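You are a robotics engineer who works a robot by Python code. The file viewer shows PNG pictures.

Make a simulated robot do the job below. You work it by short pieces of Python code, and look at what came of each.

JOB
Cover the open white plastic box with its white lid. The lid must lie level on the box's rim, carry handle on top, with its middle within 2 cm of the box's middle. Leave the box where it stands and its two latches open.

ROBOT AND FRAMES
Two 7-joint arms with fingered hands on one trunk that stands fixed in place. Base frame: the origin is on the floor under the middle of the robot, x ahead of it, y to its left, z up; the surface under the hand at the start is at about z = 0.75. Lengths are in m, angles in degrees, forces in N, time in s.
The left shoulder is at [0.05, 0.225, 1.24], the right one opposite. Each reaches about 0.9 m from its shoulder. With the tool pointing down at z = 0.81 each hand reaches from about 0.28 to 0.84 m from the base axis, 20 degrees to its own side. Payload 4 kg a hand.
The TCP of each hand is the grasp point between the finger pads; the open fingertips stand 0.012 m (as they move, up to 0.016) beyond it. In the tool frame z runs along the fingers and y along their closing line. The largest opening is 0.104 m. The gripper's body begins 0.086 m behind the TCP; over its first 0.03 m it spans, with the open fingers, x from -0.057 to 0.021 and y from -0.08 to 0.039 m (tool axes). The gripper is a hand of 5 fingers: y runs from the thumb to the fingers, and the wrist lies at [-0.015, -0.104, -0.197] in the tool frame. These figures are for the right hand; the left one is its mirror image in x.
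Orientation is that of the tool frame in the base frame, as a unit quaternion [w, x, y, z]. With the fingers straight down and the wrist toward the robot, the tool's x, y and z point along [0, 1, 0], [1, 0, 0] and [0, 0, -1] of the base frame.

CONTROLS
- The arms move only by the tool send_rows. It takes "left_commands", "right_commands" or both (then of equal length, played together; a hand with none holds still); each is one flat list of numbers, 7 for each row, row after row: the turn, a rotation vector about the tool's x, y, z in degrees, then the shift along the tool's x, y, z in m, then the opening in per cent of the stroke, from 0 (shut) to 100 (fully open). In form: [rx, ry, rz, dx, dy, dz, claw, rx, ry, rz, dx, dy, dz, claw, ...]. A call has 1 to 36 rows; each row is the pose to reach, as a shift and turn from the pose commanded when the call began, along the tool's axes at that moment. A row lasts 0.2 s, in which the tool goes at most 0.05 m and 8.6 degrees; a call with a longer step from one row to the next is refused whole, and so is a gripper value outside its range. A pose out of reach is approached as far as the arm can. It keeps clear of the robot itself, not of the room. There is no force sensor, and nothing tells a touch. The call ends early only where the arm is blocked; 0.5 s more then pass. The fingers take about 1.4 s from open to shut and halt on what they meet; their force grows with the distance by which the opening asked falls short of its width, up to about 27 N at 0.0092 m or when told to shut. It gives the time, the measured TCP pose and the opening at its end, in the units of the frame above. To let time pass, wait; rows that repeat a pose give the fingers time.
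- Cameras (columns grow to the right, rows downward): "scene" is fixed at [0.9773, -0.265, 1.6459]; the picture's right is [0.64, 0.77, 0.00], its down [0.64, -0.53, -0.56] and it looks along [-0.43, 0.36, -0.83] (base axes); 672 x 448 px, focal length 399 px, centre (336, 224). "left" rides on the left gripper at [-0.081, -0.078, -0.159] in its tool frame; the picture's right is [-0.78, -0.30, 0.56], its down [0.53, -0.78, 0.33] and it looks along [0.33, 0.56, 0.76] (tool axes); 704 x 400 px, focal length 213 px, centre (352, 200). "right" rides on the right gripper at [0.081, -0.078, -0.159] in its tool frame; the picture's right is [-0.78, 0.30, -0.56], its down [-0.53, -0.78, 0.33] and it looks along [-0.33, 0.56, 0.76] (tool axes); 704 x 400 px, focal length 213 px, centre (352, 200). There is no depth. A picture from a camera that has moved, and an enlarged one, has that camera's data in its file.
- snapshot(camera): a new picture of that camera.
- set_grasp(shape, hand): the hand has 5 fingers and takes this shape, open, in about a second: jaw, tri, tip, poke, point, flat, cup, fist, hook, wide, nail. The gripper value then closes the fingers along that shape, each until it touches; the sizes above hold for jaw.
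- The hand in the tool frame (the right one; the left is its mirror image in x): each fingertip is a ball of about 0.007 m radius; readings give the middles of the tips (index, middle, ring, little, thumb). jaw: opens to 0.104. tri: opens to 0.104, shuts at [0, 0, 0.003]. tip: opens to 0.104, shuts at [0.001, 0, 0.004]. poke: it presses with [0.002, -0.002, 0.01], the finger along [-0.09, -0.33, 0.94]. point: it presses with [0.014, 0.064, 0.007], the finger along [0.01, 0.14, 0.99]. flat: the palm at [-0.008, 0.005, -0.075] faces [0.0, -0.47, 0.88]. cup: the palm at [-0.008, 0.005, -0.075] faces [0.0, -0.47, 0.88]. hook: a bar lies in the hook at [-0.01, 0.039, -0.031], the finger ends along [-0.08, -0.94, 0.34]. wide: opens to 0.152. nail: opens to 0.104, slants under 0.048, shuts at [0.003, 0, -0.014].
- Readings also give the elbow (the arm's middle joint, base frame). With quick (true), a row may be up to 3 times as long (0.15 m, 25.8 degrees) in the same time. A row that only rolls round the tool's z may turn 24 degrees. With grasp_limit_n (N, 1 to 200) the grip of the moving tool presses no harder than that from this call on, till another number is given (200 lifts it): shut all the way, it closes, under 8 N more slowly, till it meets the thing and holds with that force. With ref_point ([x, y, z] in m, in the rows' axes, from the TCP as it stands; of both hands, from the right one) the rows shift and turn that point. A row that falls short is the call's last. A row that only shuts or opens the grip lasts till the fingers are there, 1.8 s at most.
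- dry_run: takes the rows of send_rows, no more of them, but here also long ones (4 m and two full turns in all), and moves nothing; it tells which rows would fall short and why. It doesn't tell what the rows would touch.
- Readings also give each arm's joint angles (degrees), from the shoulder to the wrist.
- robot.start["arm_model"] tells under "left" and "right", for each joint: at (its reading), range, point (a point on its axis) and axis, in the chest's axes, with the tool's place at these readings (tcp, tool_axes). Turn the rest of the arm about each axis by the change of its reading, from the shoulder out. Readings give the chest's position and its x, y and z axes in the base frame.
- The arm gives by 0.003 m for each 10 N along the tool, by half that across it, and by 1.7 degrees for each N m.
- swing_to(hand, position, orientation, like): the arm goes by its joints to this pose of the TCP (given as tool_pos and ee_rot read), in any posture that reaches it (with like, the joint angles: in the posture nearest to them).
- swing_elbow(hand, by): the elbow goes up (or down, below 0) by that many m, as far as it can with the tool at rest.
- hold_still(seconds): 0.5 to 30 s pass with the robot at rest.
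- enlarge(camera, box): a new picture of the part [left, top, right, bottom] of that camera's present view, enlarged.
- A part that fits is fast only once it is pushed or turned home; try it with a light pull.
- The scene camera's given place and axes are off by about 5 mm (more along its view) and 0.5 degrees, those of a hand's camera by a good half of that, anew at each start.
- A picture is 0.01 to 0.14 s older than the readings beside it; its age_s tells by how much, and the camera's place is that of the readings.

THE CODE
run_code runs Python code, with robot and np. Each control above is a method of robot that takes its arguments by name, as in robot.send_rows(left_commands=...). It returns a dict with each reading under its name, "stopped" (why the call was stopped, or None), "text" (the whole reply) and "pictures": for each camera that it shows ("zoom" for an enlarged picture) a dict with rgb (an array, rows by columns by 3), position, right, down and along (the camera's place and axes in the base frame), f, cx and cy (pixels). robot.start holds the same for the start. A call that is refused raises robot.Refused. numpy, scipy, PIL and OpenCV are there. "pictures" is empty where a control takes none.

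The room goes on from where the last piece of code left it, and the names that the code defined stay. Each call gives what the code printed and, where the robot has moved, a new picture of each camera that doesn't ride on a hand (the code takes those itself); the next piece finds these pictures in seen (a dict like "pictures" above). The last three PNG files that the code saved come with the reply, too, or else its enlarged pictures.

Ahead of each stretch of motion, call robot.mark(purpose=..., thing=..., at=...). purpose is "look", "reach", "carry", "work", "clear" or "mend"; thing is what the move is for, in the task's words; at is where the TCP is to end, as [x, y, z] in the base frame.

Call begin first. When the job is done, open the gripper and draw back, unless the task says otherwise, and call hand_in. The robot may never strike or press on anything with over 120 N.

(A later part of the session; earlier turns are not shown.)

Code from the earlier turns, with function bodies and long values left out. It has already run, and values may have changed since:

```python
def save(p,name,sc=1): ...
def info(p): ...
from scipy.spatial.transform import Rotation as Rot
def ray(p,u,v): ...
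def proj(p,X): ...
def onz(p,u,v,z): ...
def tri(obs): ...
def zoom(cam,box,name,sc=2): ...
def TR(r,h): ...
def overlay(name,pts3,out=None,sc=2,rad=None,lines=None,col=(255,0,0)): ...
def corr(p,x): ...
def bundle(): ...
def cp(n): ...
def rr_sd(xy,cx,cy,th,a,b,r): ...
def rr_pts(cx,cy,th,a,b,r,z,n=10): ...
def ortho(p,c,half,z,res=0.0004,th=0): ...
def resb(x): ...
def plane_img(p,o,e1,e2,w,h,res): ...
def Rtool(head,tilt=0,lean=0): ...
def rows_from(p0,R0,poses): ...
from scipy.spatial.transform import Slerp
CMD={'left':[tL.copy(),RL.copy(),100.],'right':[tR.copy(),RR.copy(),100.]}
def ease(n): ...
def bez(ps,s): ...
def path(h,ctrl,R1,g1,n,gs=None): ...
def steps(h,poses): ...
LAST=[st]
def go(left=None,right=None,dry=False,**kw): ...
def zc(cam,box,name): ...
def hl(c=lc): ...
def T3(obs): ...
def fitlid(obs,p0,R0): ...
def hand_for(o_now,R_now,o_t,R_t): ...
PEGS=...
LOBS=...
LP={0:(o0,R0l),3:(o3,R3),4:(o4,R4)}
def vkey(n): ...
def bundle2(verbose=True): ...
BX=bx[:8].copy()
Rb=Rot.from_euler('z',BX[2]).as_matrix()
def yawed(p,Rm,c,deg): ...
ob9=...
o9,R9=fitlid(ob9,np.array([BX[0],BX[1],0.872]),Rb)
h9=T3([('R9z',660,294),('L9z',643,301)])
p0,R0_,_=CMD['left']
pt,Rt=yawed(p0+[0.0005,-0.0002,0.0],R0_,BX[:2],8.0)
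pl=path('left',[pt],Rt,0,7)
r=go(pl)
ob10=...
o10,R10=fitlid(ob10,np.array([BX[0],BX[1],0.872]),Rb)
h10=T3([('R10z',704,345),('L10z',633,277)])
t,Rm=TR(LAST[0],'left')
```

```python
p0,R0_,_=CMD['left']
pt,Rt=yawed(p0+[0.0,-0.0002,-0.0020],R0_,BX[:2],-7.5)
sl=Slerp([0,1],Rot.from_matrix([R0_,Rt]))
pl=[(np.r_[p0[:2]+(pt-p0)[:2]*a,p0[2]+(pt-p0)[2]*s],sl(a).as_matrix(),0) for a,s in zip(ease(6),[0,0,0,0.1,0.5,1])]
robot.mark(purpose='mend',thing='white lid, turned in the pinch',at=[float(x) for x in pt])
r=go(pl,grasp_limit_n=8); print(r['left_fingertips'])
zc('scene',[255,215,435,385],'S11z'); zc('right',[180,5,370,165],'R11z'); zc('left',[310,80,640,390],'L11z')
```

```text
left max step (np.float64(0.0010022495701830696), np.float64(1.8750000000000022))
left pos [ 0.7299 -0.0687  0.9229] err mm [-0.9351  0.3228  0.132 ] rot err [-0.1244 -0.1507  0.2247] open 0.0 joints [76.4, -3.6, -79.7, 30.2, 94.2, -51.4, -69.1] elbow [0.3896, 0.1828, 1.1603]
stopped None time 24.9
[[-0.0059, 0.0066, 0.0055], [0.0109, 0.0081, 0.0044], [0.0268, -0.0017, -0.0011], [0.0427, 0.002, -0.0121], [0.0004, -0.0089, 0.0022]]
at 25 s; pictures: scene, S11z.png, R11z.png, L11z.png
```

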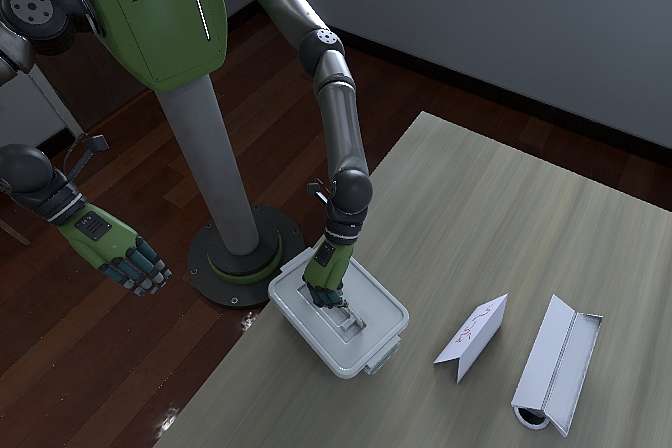

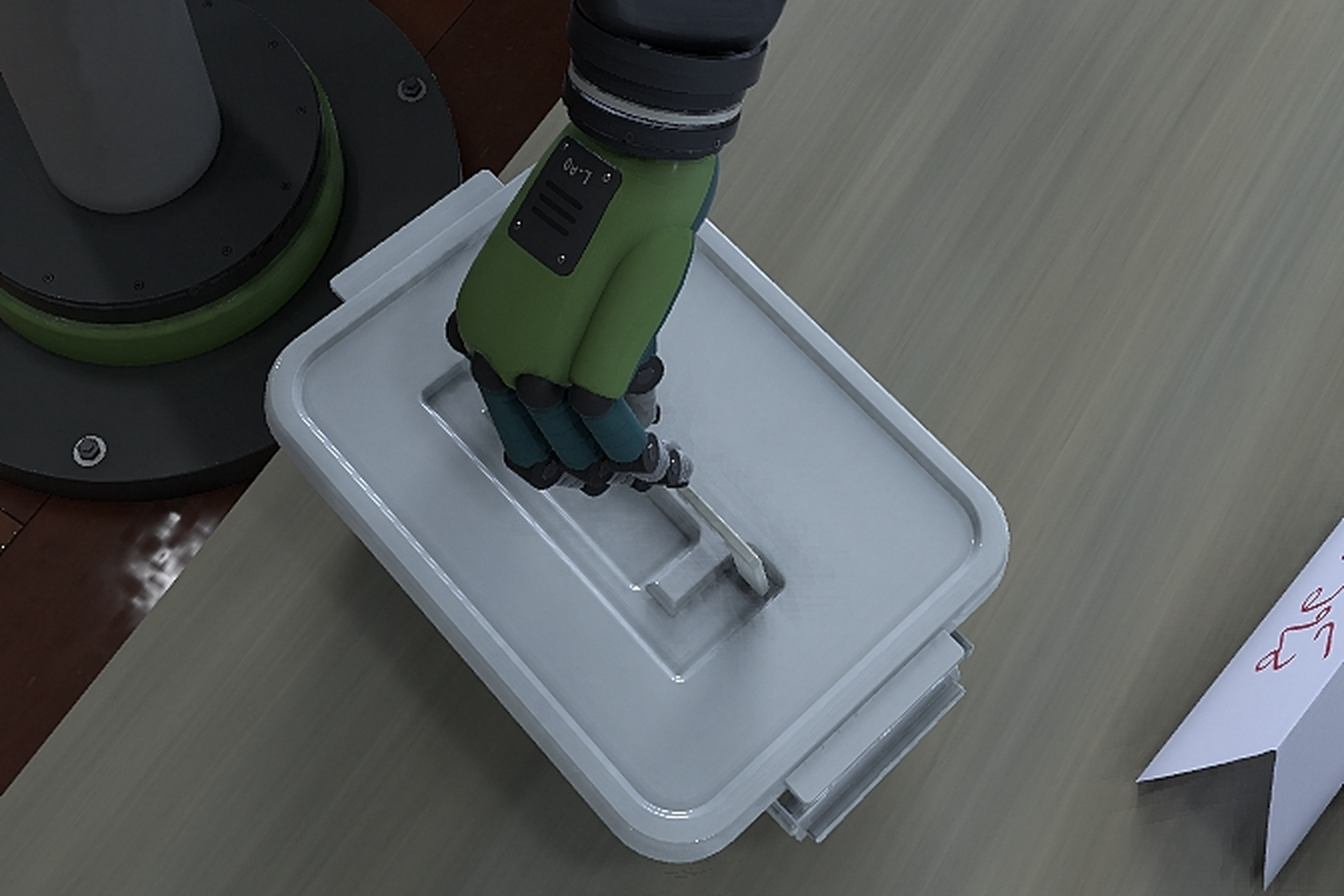

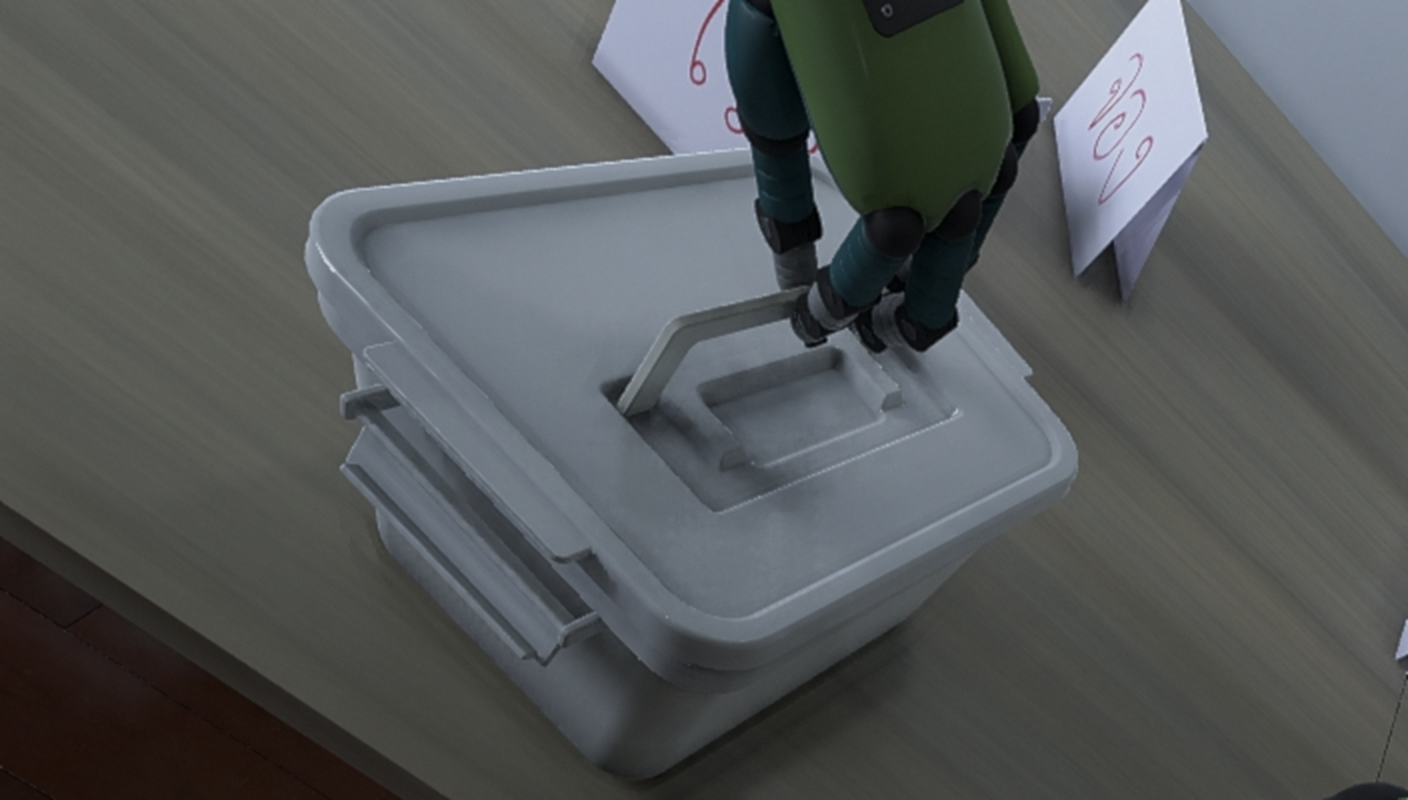

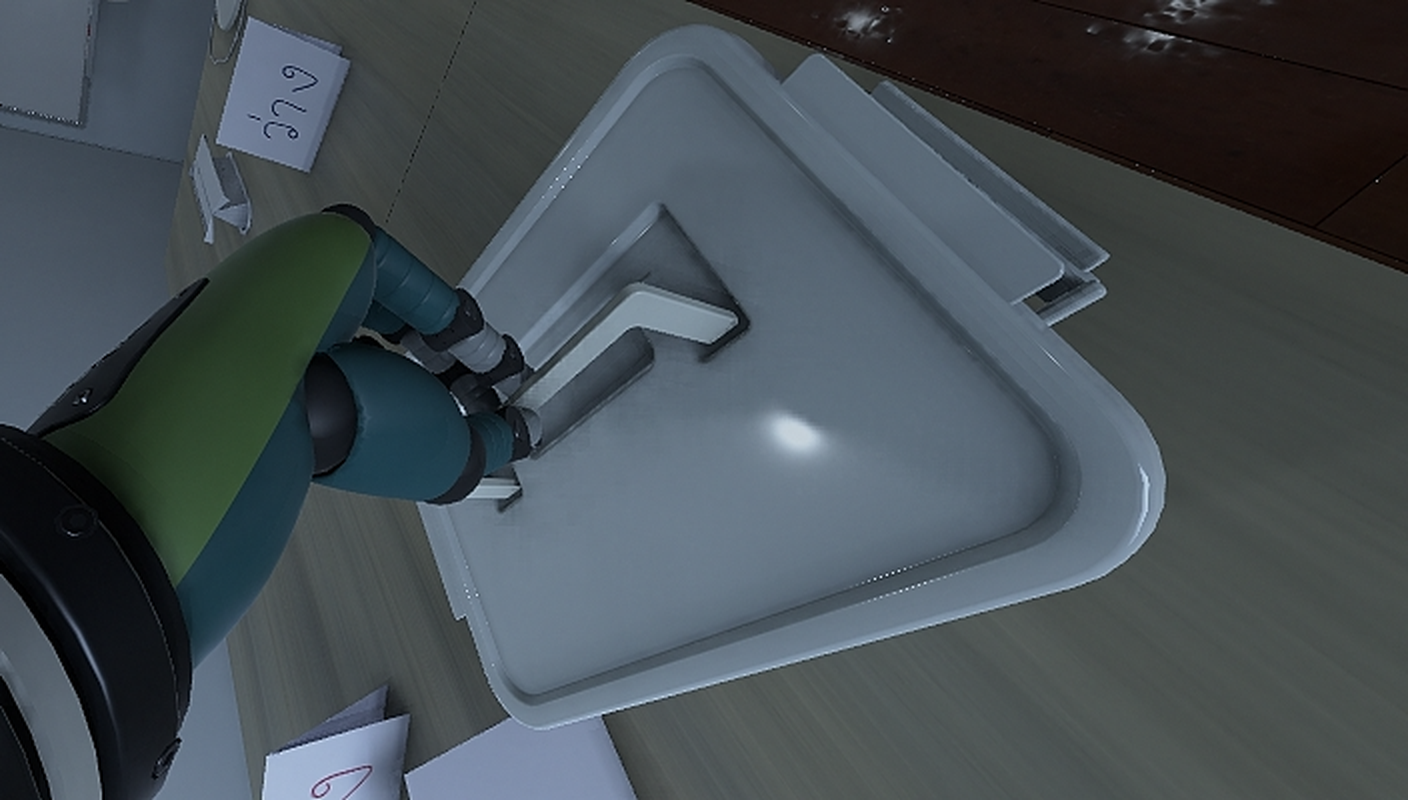

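```python
ob11=[('tabA','S11z',329,285),('tabA','R11z',566,560),('tabA','L11z',817,52),('tabB','S11z',486,168),('tabB','R11z',363,348),('tabB','L11z',1068,270),
('recA','S11z',419,399),('recA','R11z',718,513),('recA','L11z',661,200),('recB','S11z',679,684),('recB','R11z',964,412),('tabC','S11z',809,805),('tabC','R11z',1033,371),('tabD','S11z',967,650),('tabD','L11z',454,617),('slotN','R11z',598,386),('slotN','L11z',752,324)]
o11,R11=fitlid(ob11,np.array([BX[0],BX[1],0.872]),Rb)
LOBS[11]=ob11; LP[11]=(o11,R11); PEGS.append(((-1,1),'L11z',1102,289,4))
B3=bundle2(False); print('box',B3[4],np.degrees(B3[4][2])); o,Rm=B3[6][11]; print('lid',o,Rot.from_matrix(Rm).as_euler('ZYX',degrees=True))
zc('right',[265,70,350,150],'R11b'); zc('right',[205,35,290,145],'R11a'); zc('scene',[320,298,420,388],'S11a')
```

```text
lid at [ 0.7332 -0.0618  0.8743] yaw,pitch,roll [ 2.4051  0.8819 -1.9345] res mm [ 0.  -0.3 -1.5 -0.1 -0.5  0.3 -0.5  0.6  0.1  0.6 -0.6  0.1 -0.2 -0.5
 -1.4  0.3 -0.7  0.4 -0.5 -0.9 -0.8  0.4 -0.2 -0.4  0.3  0.3 -0.4  0.3
 -0.   2.   0.8 -0.3 -0.8  0.4]
box [ 0.7322 -0.0615  0.0588  0.1231  0.0931  0.0285  0.8704  0.0058  0.1374
  0.0477  0.8589] 3.366143489066726
lid [ 0.7334 -0.0618  0.8744] [ 2.4065  0.9421 -1.5773]
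at 25 s; pictures: R11b.png, R11a.png, S11a.png
```

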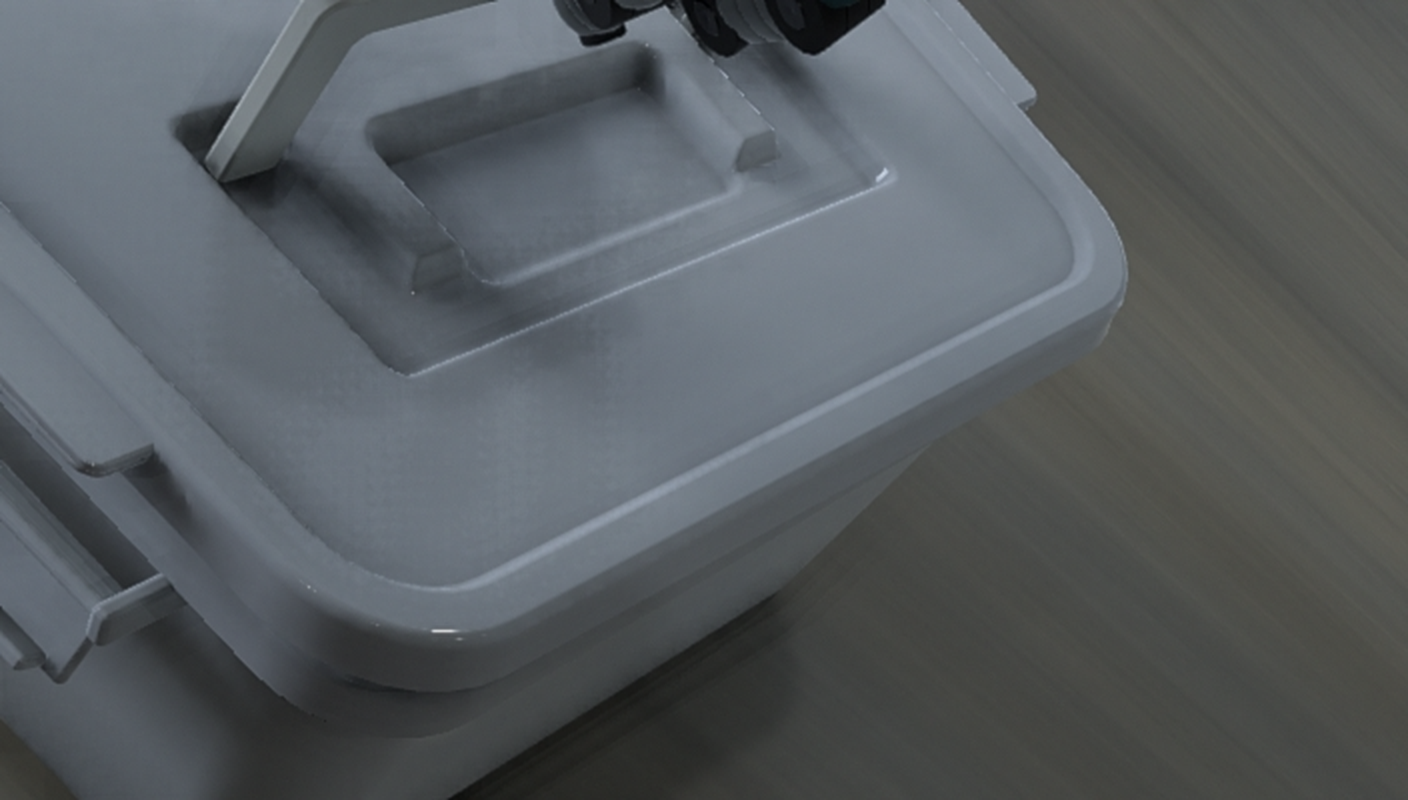

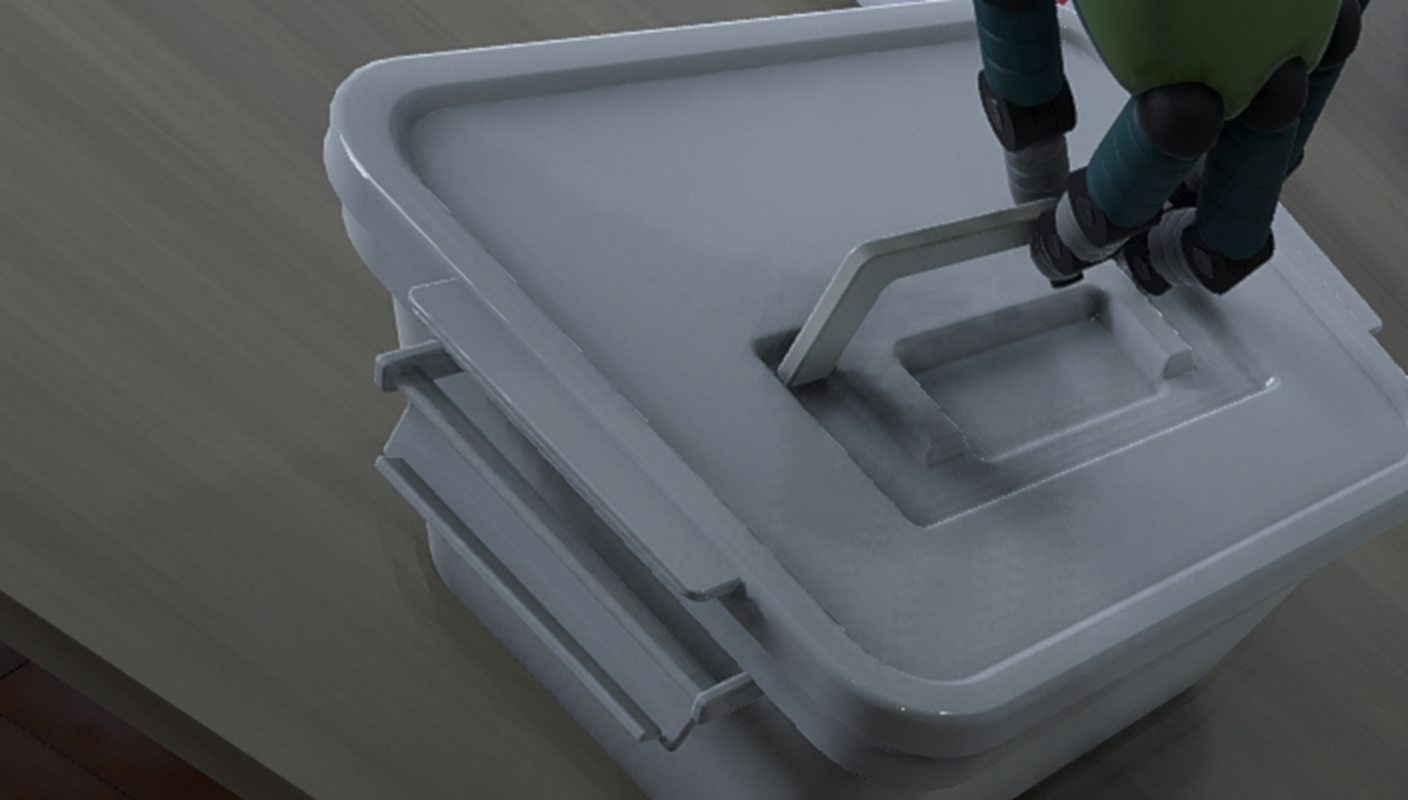

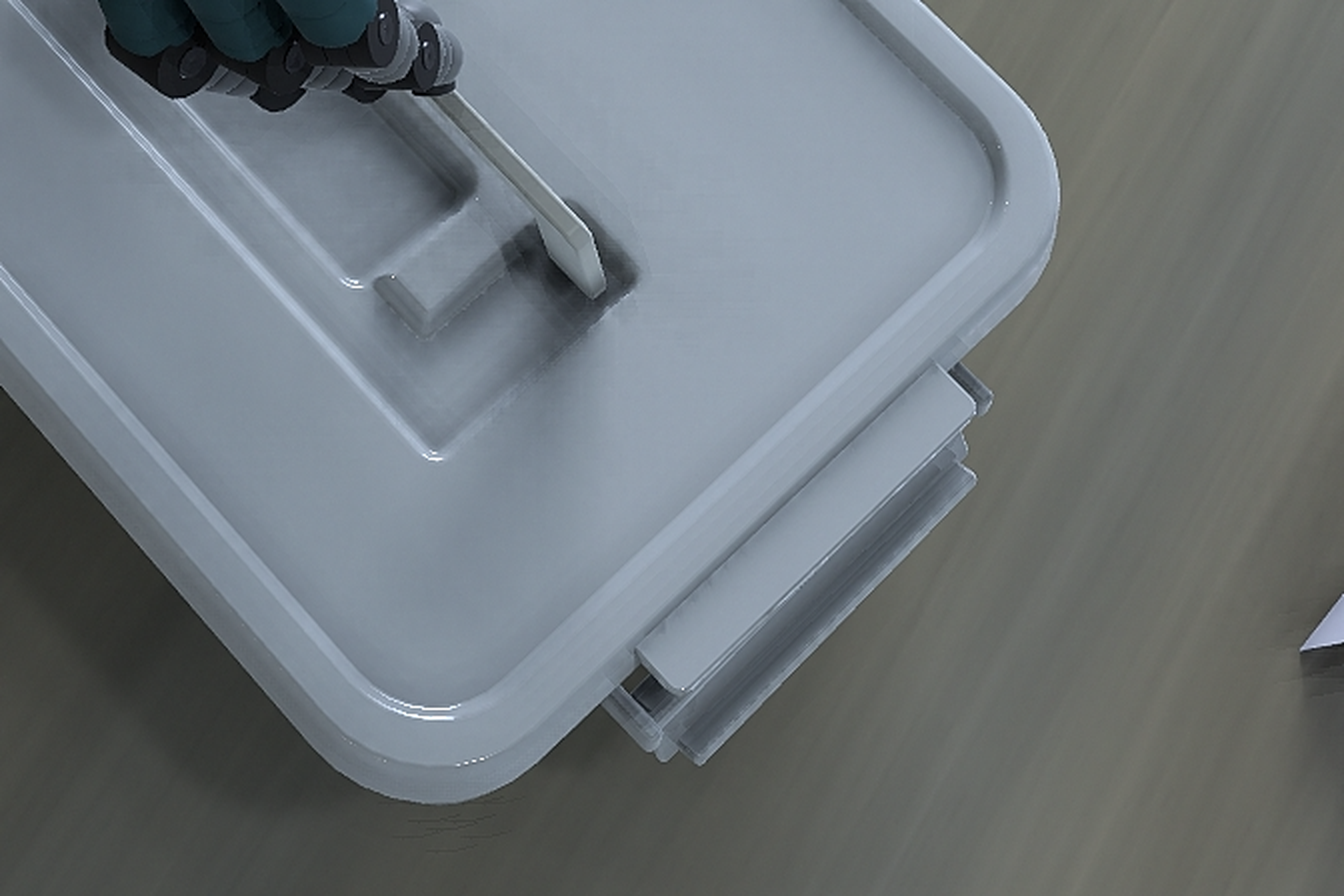

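```python
p0,R0_,_=CMD['left']
pt,Rt=yawed(p0+[-0.0012,0.0003,-0.0050],R0_,BX[:2],1.1)
sl=Slerp([0,1],Rot.from_matrix([R0_,Rt]))
pl=[(np.r_[p0[:2]+(pt-p0)[:2]*a,p0[2]+(pt-p0)[2]*s],sl(a).as_matrix(),0) for a,s in zip([0.35,0.8,1,1,1],[0,0.1,0.4,0.75,1])]
robot.mark(purpose='carry',thing='white lid',at=[float(x) for x in pt])
r=go(pl); print(r['left_fingertips'])
zc('scene',[255,215,435,385],'S12z'); zc('right',[180,5,370,165],'R12z'); zc('left',[310,80,640,390],'L12z')
```

```text
left max step (np.float64(0.0017500000000000293), np.float64(0.49500000000000033))
left pos [ 0.7307 -0.0684  0.9187] err mm [0.9251 0.3721 0.932 ] rot err [ 0.0366 -0.0759  0.2033] open 0.0 joints [76.1, -3.4, -80.2, 30.9, 93.4, -50.6, -67.3] elbow [0.3885, 0.1821, 1.1597]
stopped None time 26.2
[[-0.0059, 0.0066, 0.0055], [0.0109, 0.0081, 0.0044], [0.0268, -0.0017, -0.0011], [0.0427, 0.002, -0.0121], [0.0004, -0.0089, 0.0022]]
at 26 s; pictures: scene, S12z.png, R12z.png, L12z.png
```

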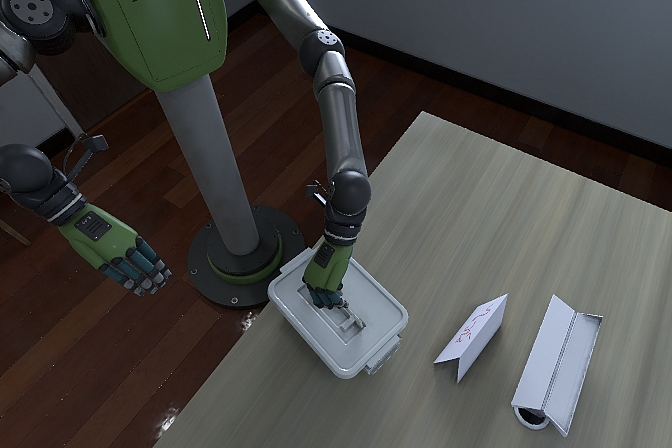

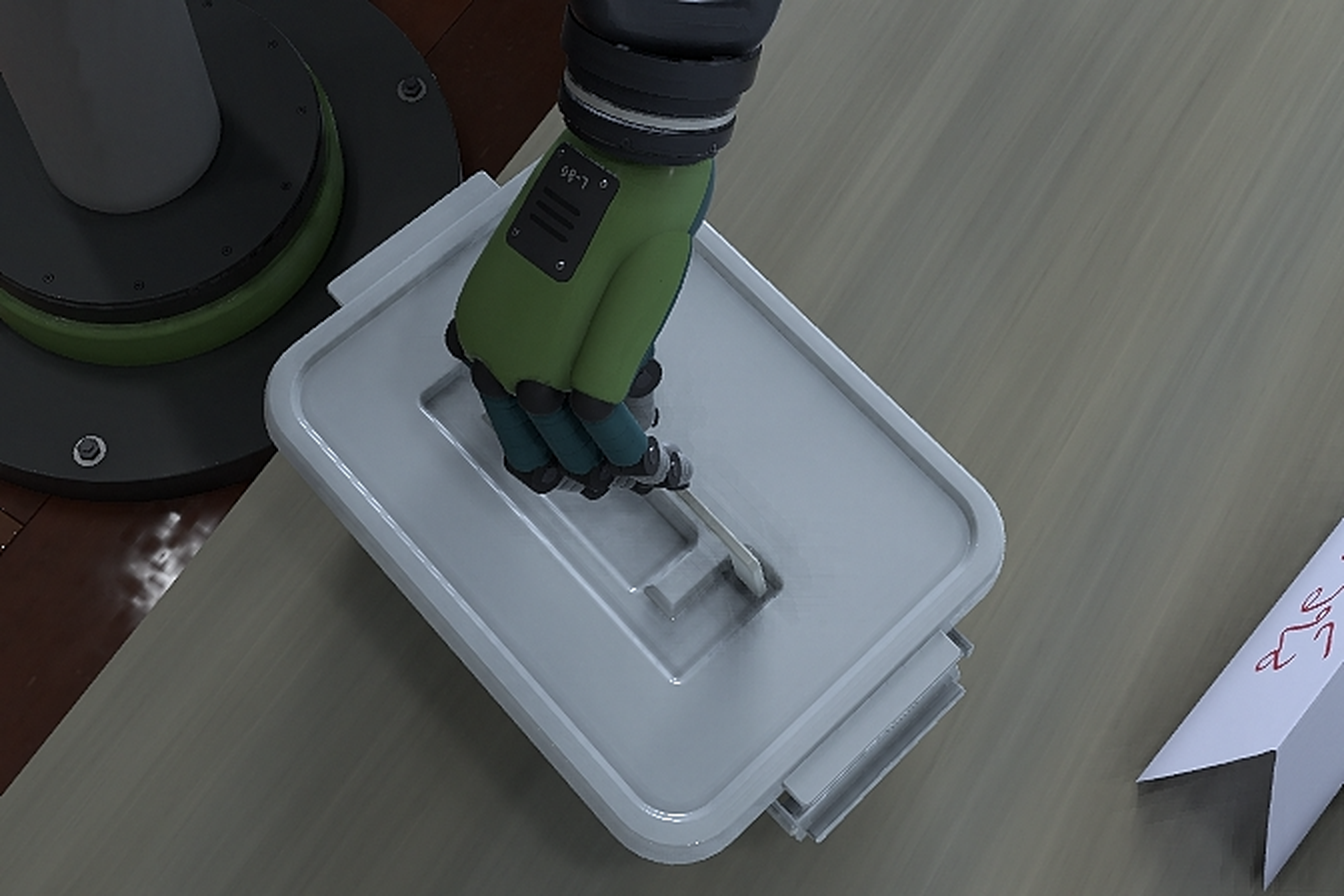

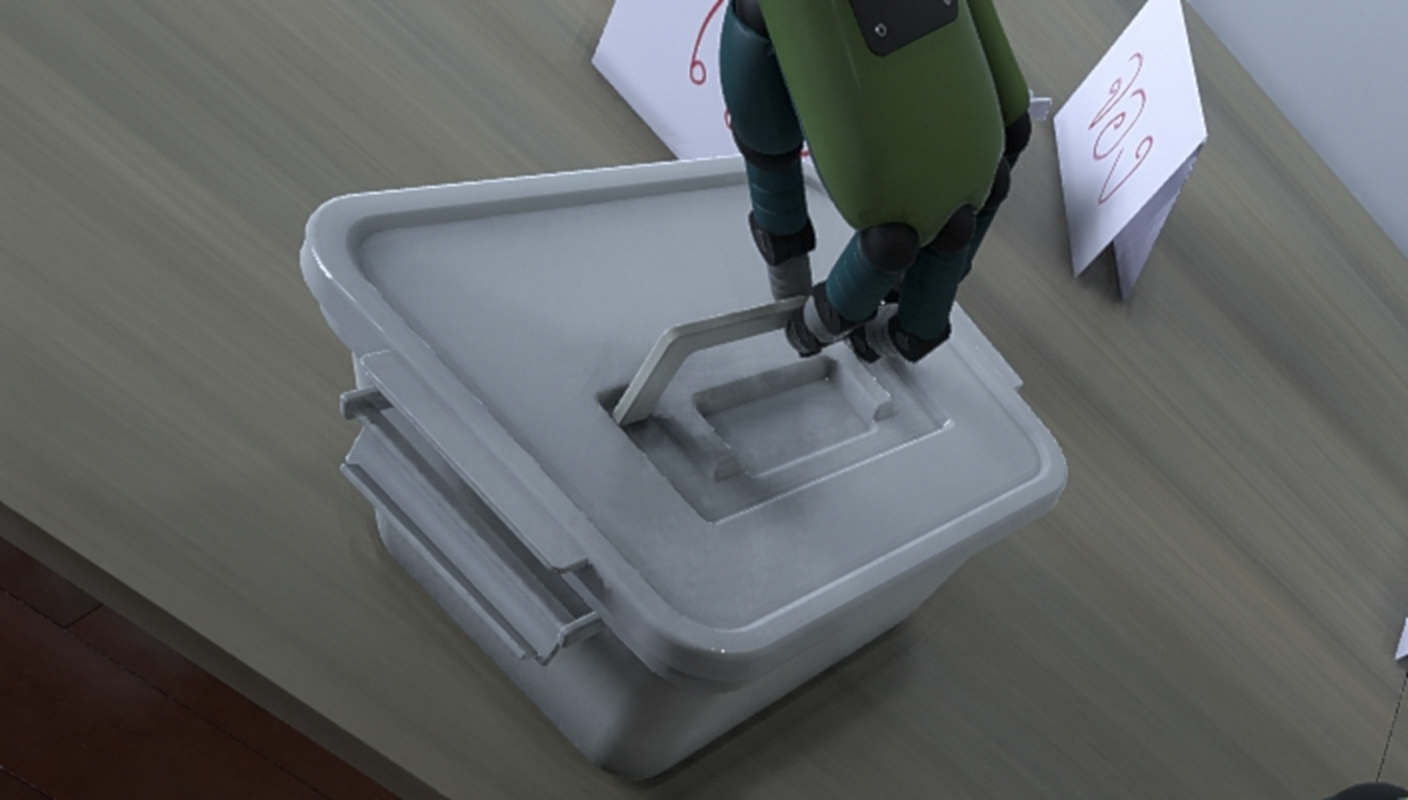

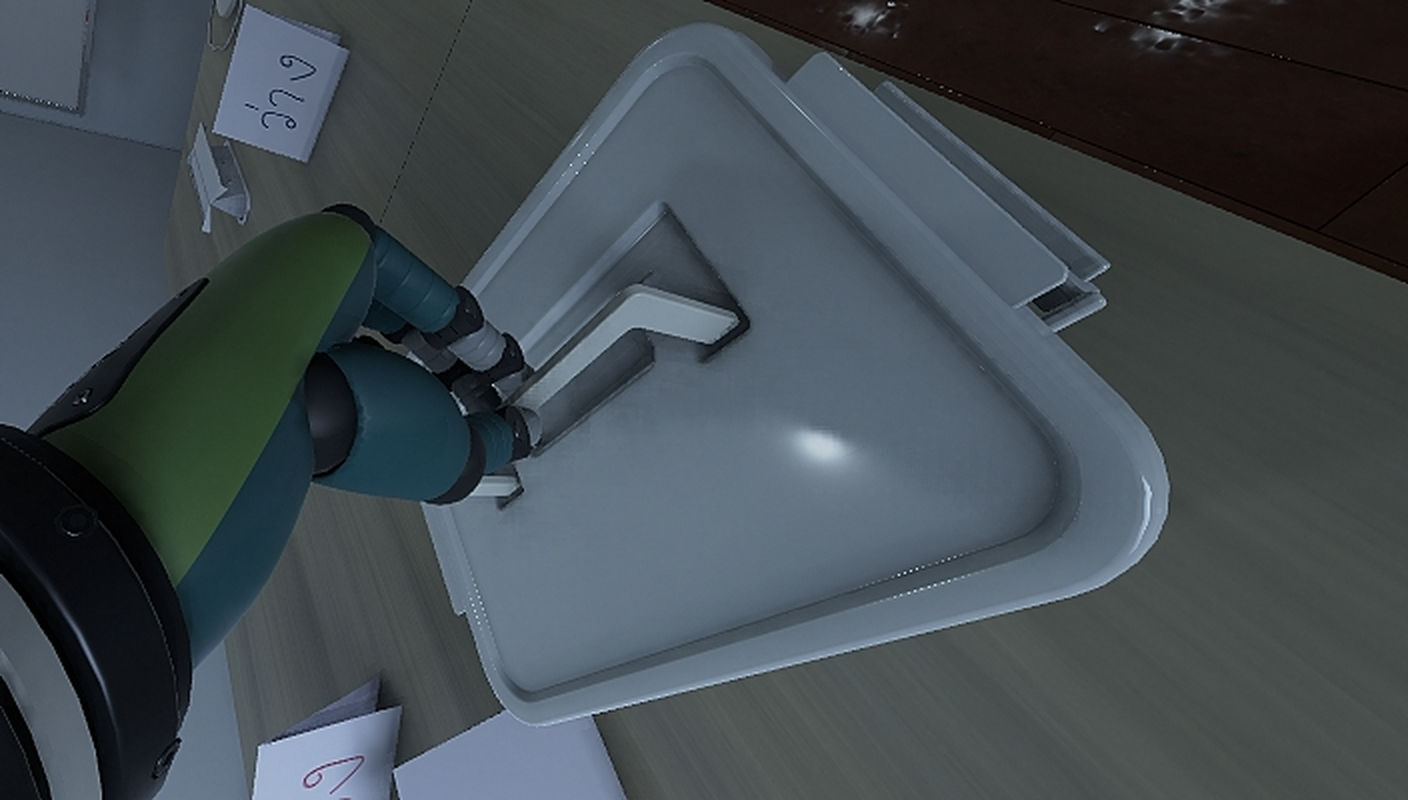

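```python
ob12=[('tabA','S12z',326,288),('tabA','R12z',564,571),('tabA','L12z',823,50),('tabB','S12z',482,170),('tabB','R12z',360,357),('tabB','L12z',1073,275),
('recA','S12z',417,402),('recA','R12z',712,523),('recA','L12z',664,198),('recB','S12z',677,686),('recB','R12z',954,424),('tabC','S12z',806,808),('tabC','R12z',1024,383),('tabD','S12z',962,652),('tabD','L12z',454,614),('slotN','R12z',595,396),('slotN','L12z',753,325)]
o12,R12=fitlid(ob12,np.array([BX[0],BX[1],0.872]),Rb)
LOBS[12]=ob12; LP[12]=(o12,R12); PEGS.append(((-1,1),'L12z',1101,299,4))
B3=bundle2(False); print('box',B3[4],np.degrees(B3[4][2]))
for i in [11,12]:
    o,Rm=B3[6][i]; print('lid',i,o,Rot.from_matrix(Rm).as_euler('ZYX',degrees=True),[round((o+Rm@np.array([a*.11,b*.085,0]))[2],4) for a,b in [(1,1),(1,-1),(-1,-1),(-1,1)]])
zc('right',[265,70,350,150],'R12b'); zc('right',[205,35,290,145],'R12a'); zc('scene',[320,298,420,388],'S12a')
```

```text
lid at [ 0.7315 -0.0618  0.8695] yaw,pitch,roll [ 2.6365  1.5965 -0.8553] res mm [ 0.4 -0.2 -2.1 -0.1 -1.3  0.7 -0.3  0.3 -0.1  0.6 -1.8  0.  -0.1 -0.4
 -1.3  0.6 -1.   0.8 -0.6 -0.8 -0.4  0.1 -0.3 -0.9 -0.2  0.1 -0.2 -0.2
 -0.  -0.1  0.1 -0.3 -1.5  0.2]
box [ 0.7321 -0.0615  0.0587  0.1231  0.0931  0.0285  0.8703  0.0058  0.1375
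  0.0477  0.8589] 3.362701239631224
lid 11 [ 0.7334 -0.0617  0.8743] [ 2.4051  0.9698 -1.606 ] [np.float64(0.8701), np.float64(0.8748), np.float64(0.8786), np.float64(0.8738)]
lid 12 [ 0.7318 -0.0619  0.8697] [ 2.6469  1.7096 -0.5638] [np.float64(0.8656), np.float64(0.8673), np.float64(0.8738), np.float64(0.8722)]
at 26 s; pictures: R12b.png, R12a.png, S12a.png
```

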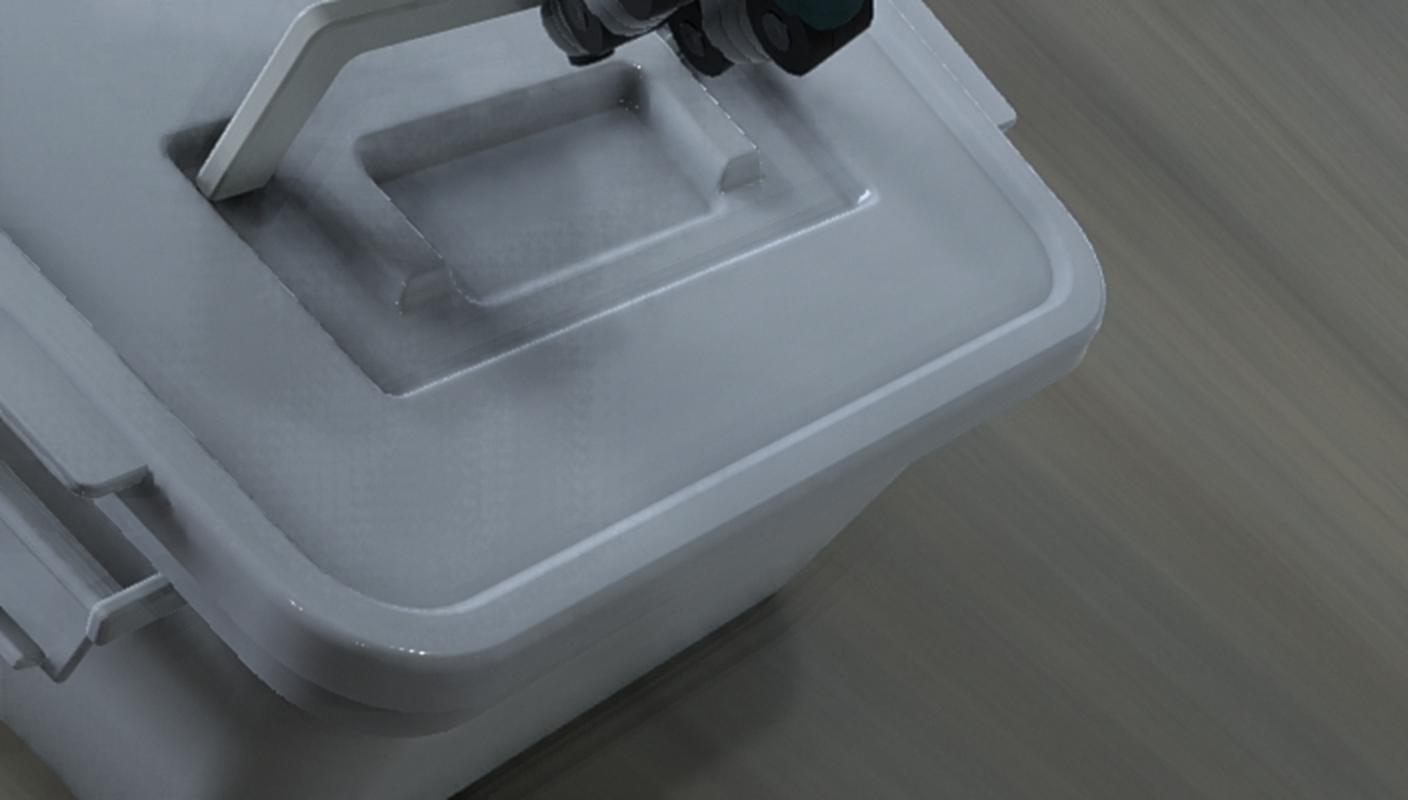

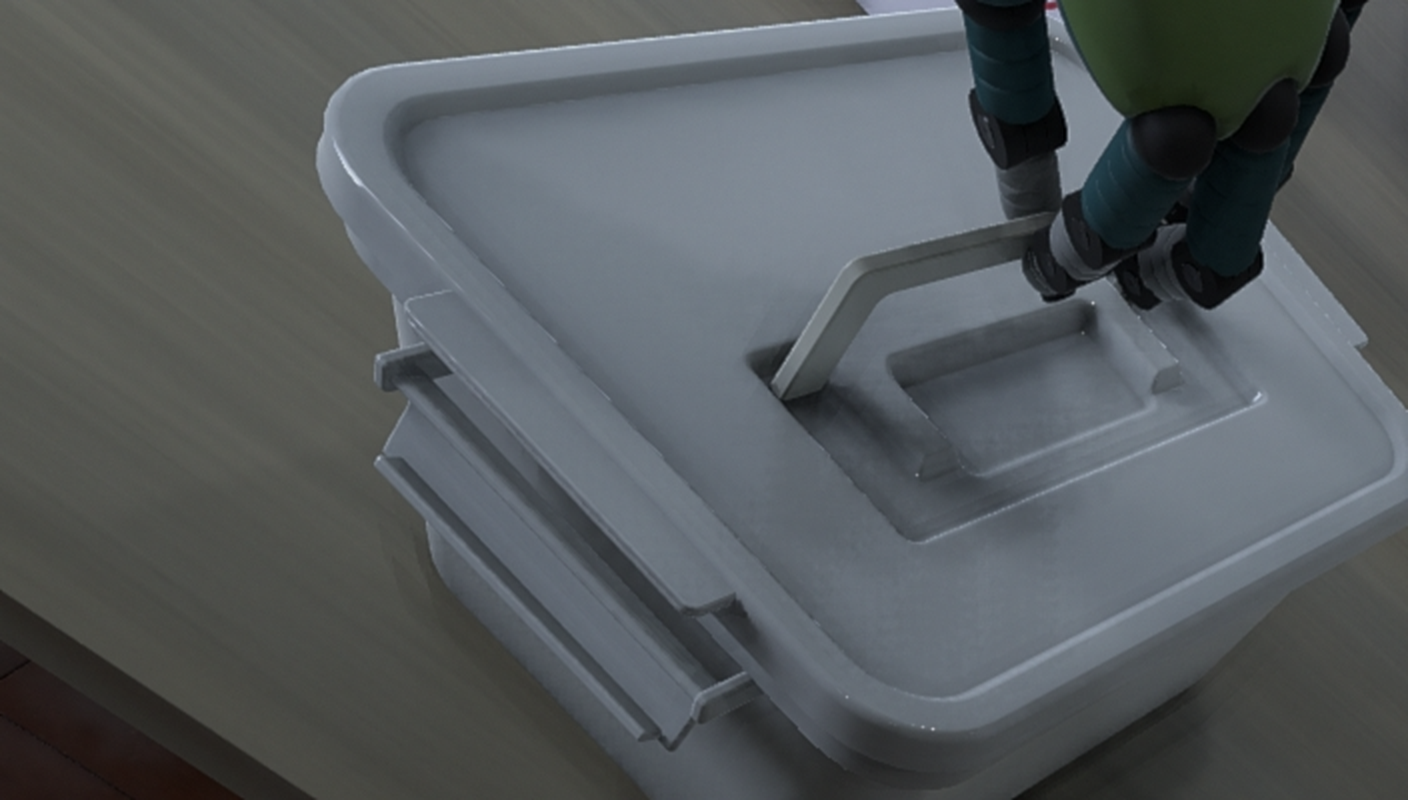

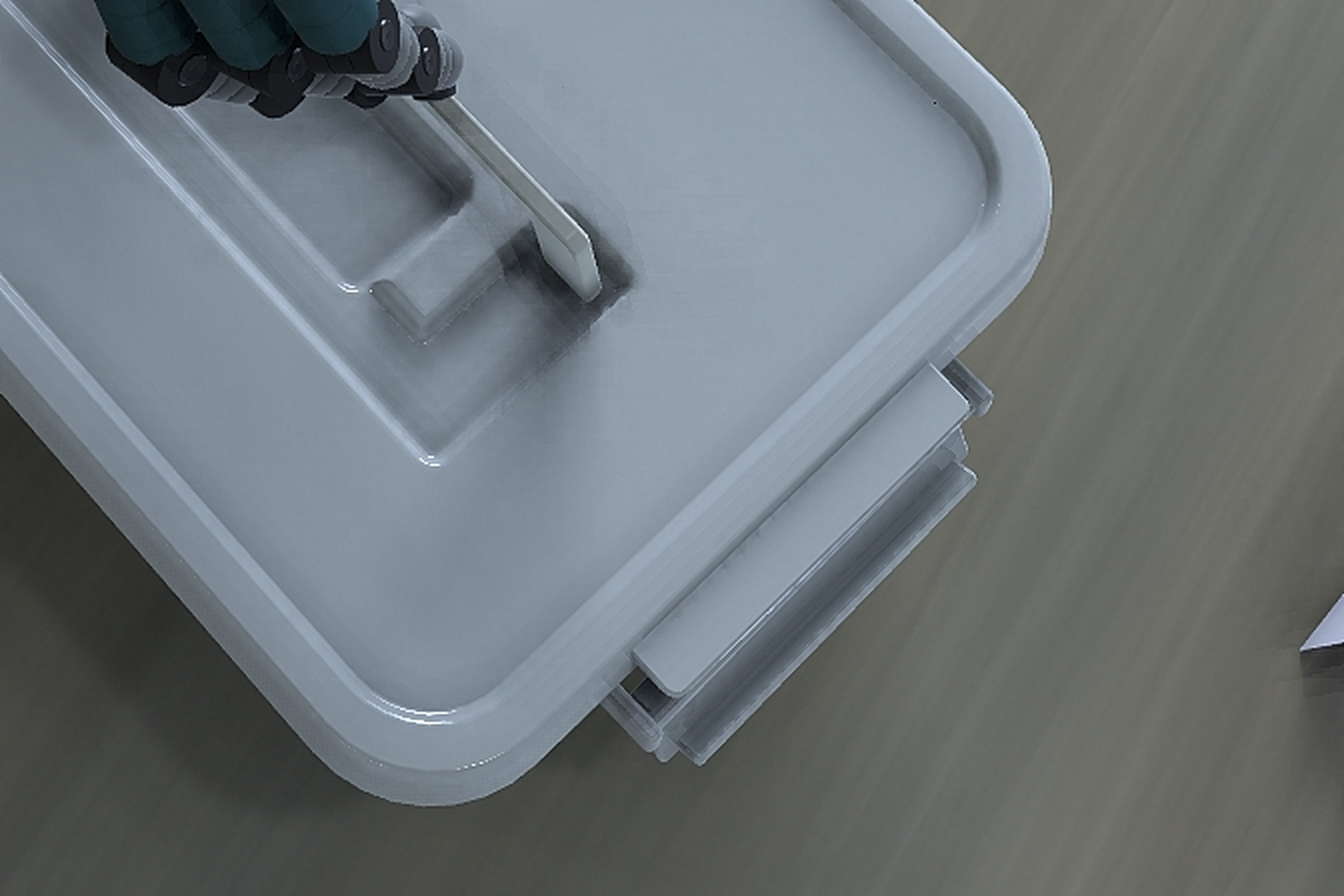

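```python
p0,R0_,_=CMD['left']
pt,Rt=yawed(p0+[0.0003,0.0,-0.0052],R0_,BX[:2],0.6)
pl=path('left',[pt],Rt,0,4)
robot.mark(purpose='carry',thing='white lid',at=[float(x) for x in pt])
r=go(pl); print(r['left_fingertips'])
zc('scene',[255,215,435,385],'S13z'); zc('right',[180,5,370,165],'R13z'); zc('left',[310,80,640,390],'L13z')
```

```text
left max step (np.float64(0.001843311399850742), np.float64(0.2121320343559645))
left pos [ 0.7304 -0.068   0.9129] err mm [0.2484 0.7947 0.332 ] rot err [-0.0605 -0.1016  0.1669] open 0.0 joints [75.7, -3.6, -80.2, 30.5, 93.1, -50.0, -67.1] elbow [0.387, 0.1846, 1.1551]
stopped None time 27.3
[[-0.0061, 0.0058, 0.0052], [0.0113, 0.0067, 0.0037], [0.0268, -0.0017, -0.0011], [0.0427, 0.002, -0.0121], [0.0004, -0.0089, 0.0022]]
at 27 s; pictures: scene, S13z.png, R13z.png, L13z.png
```

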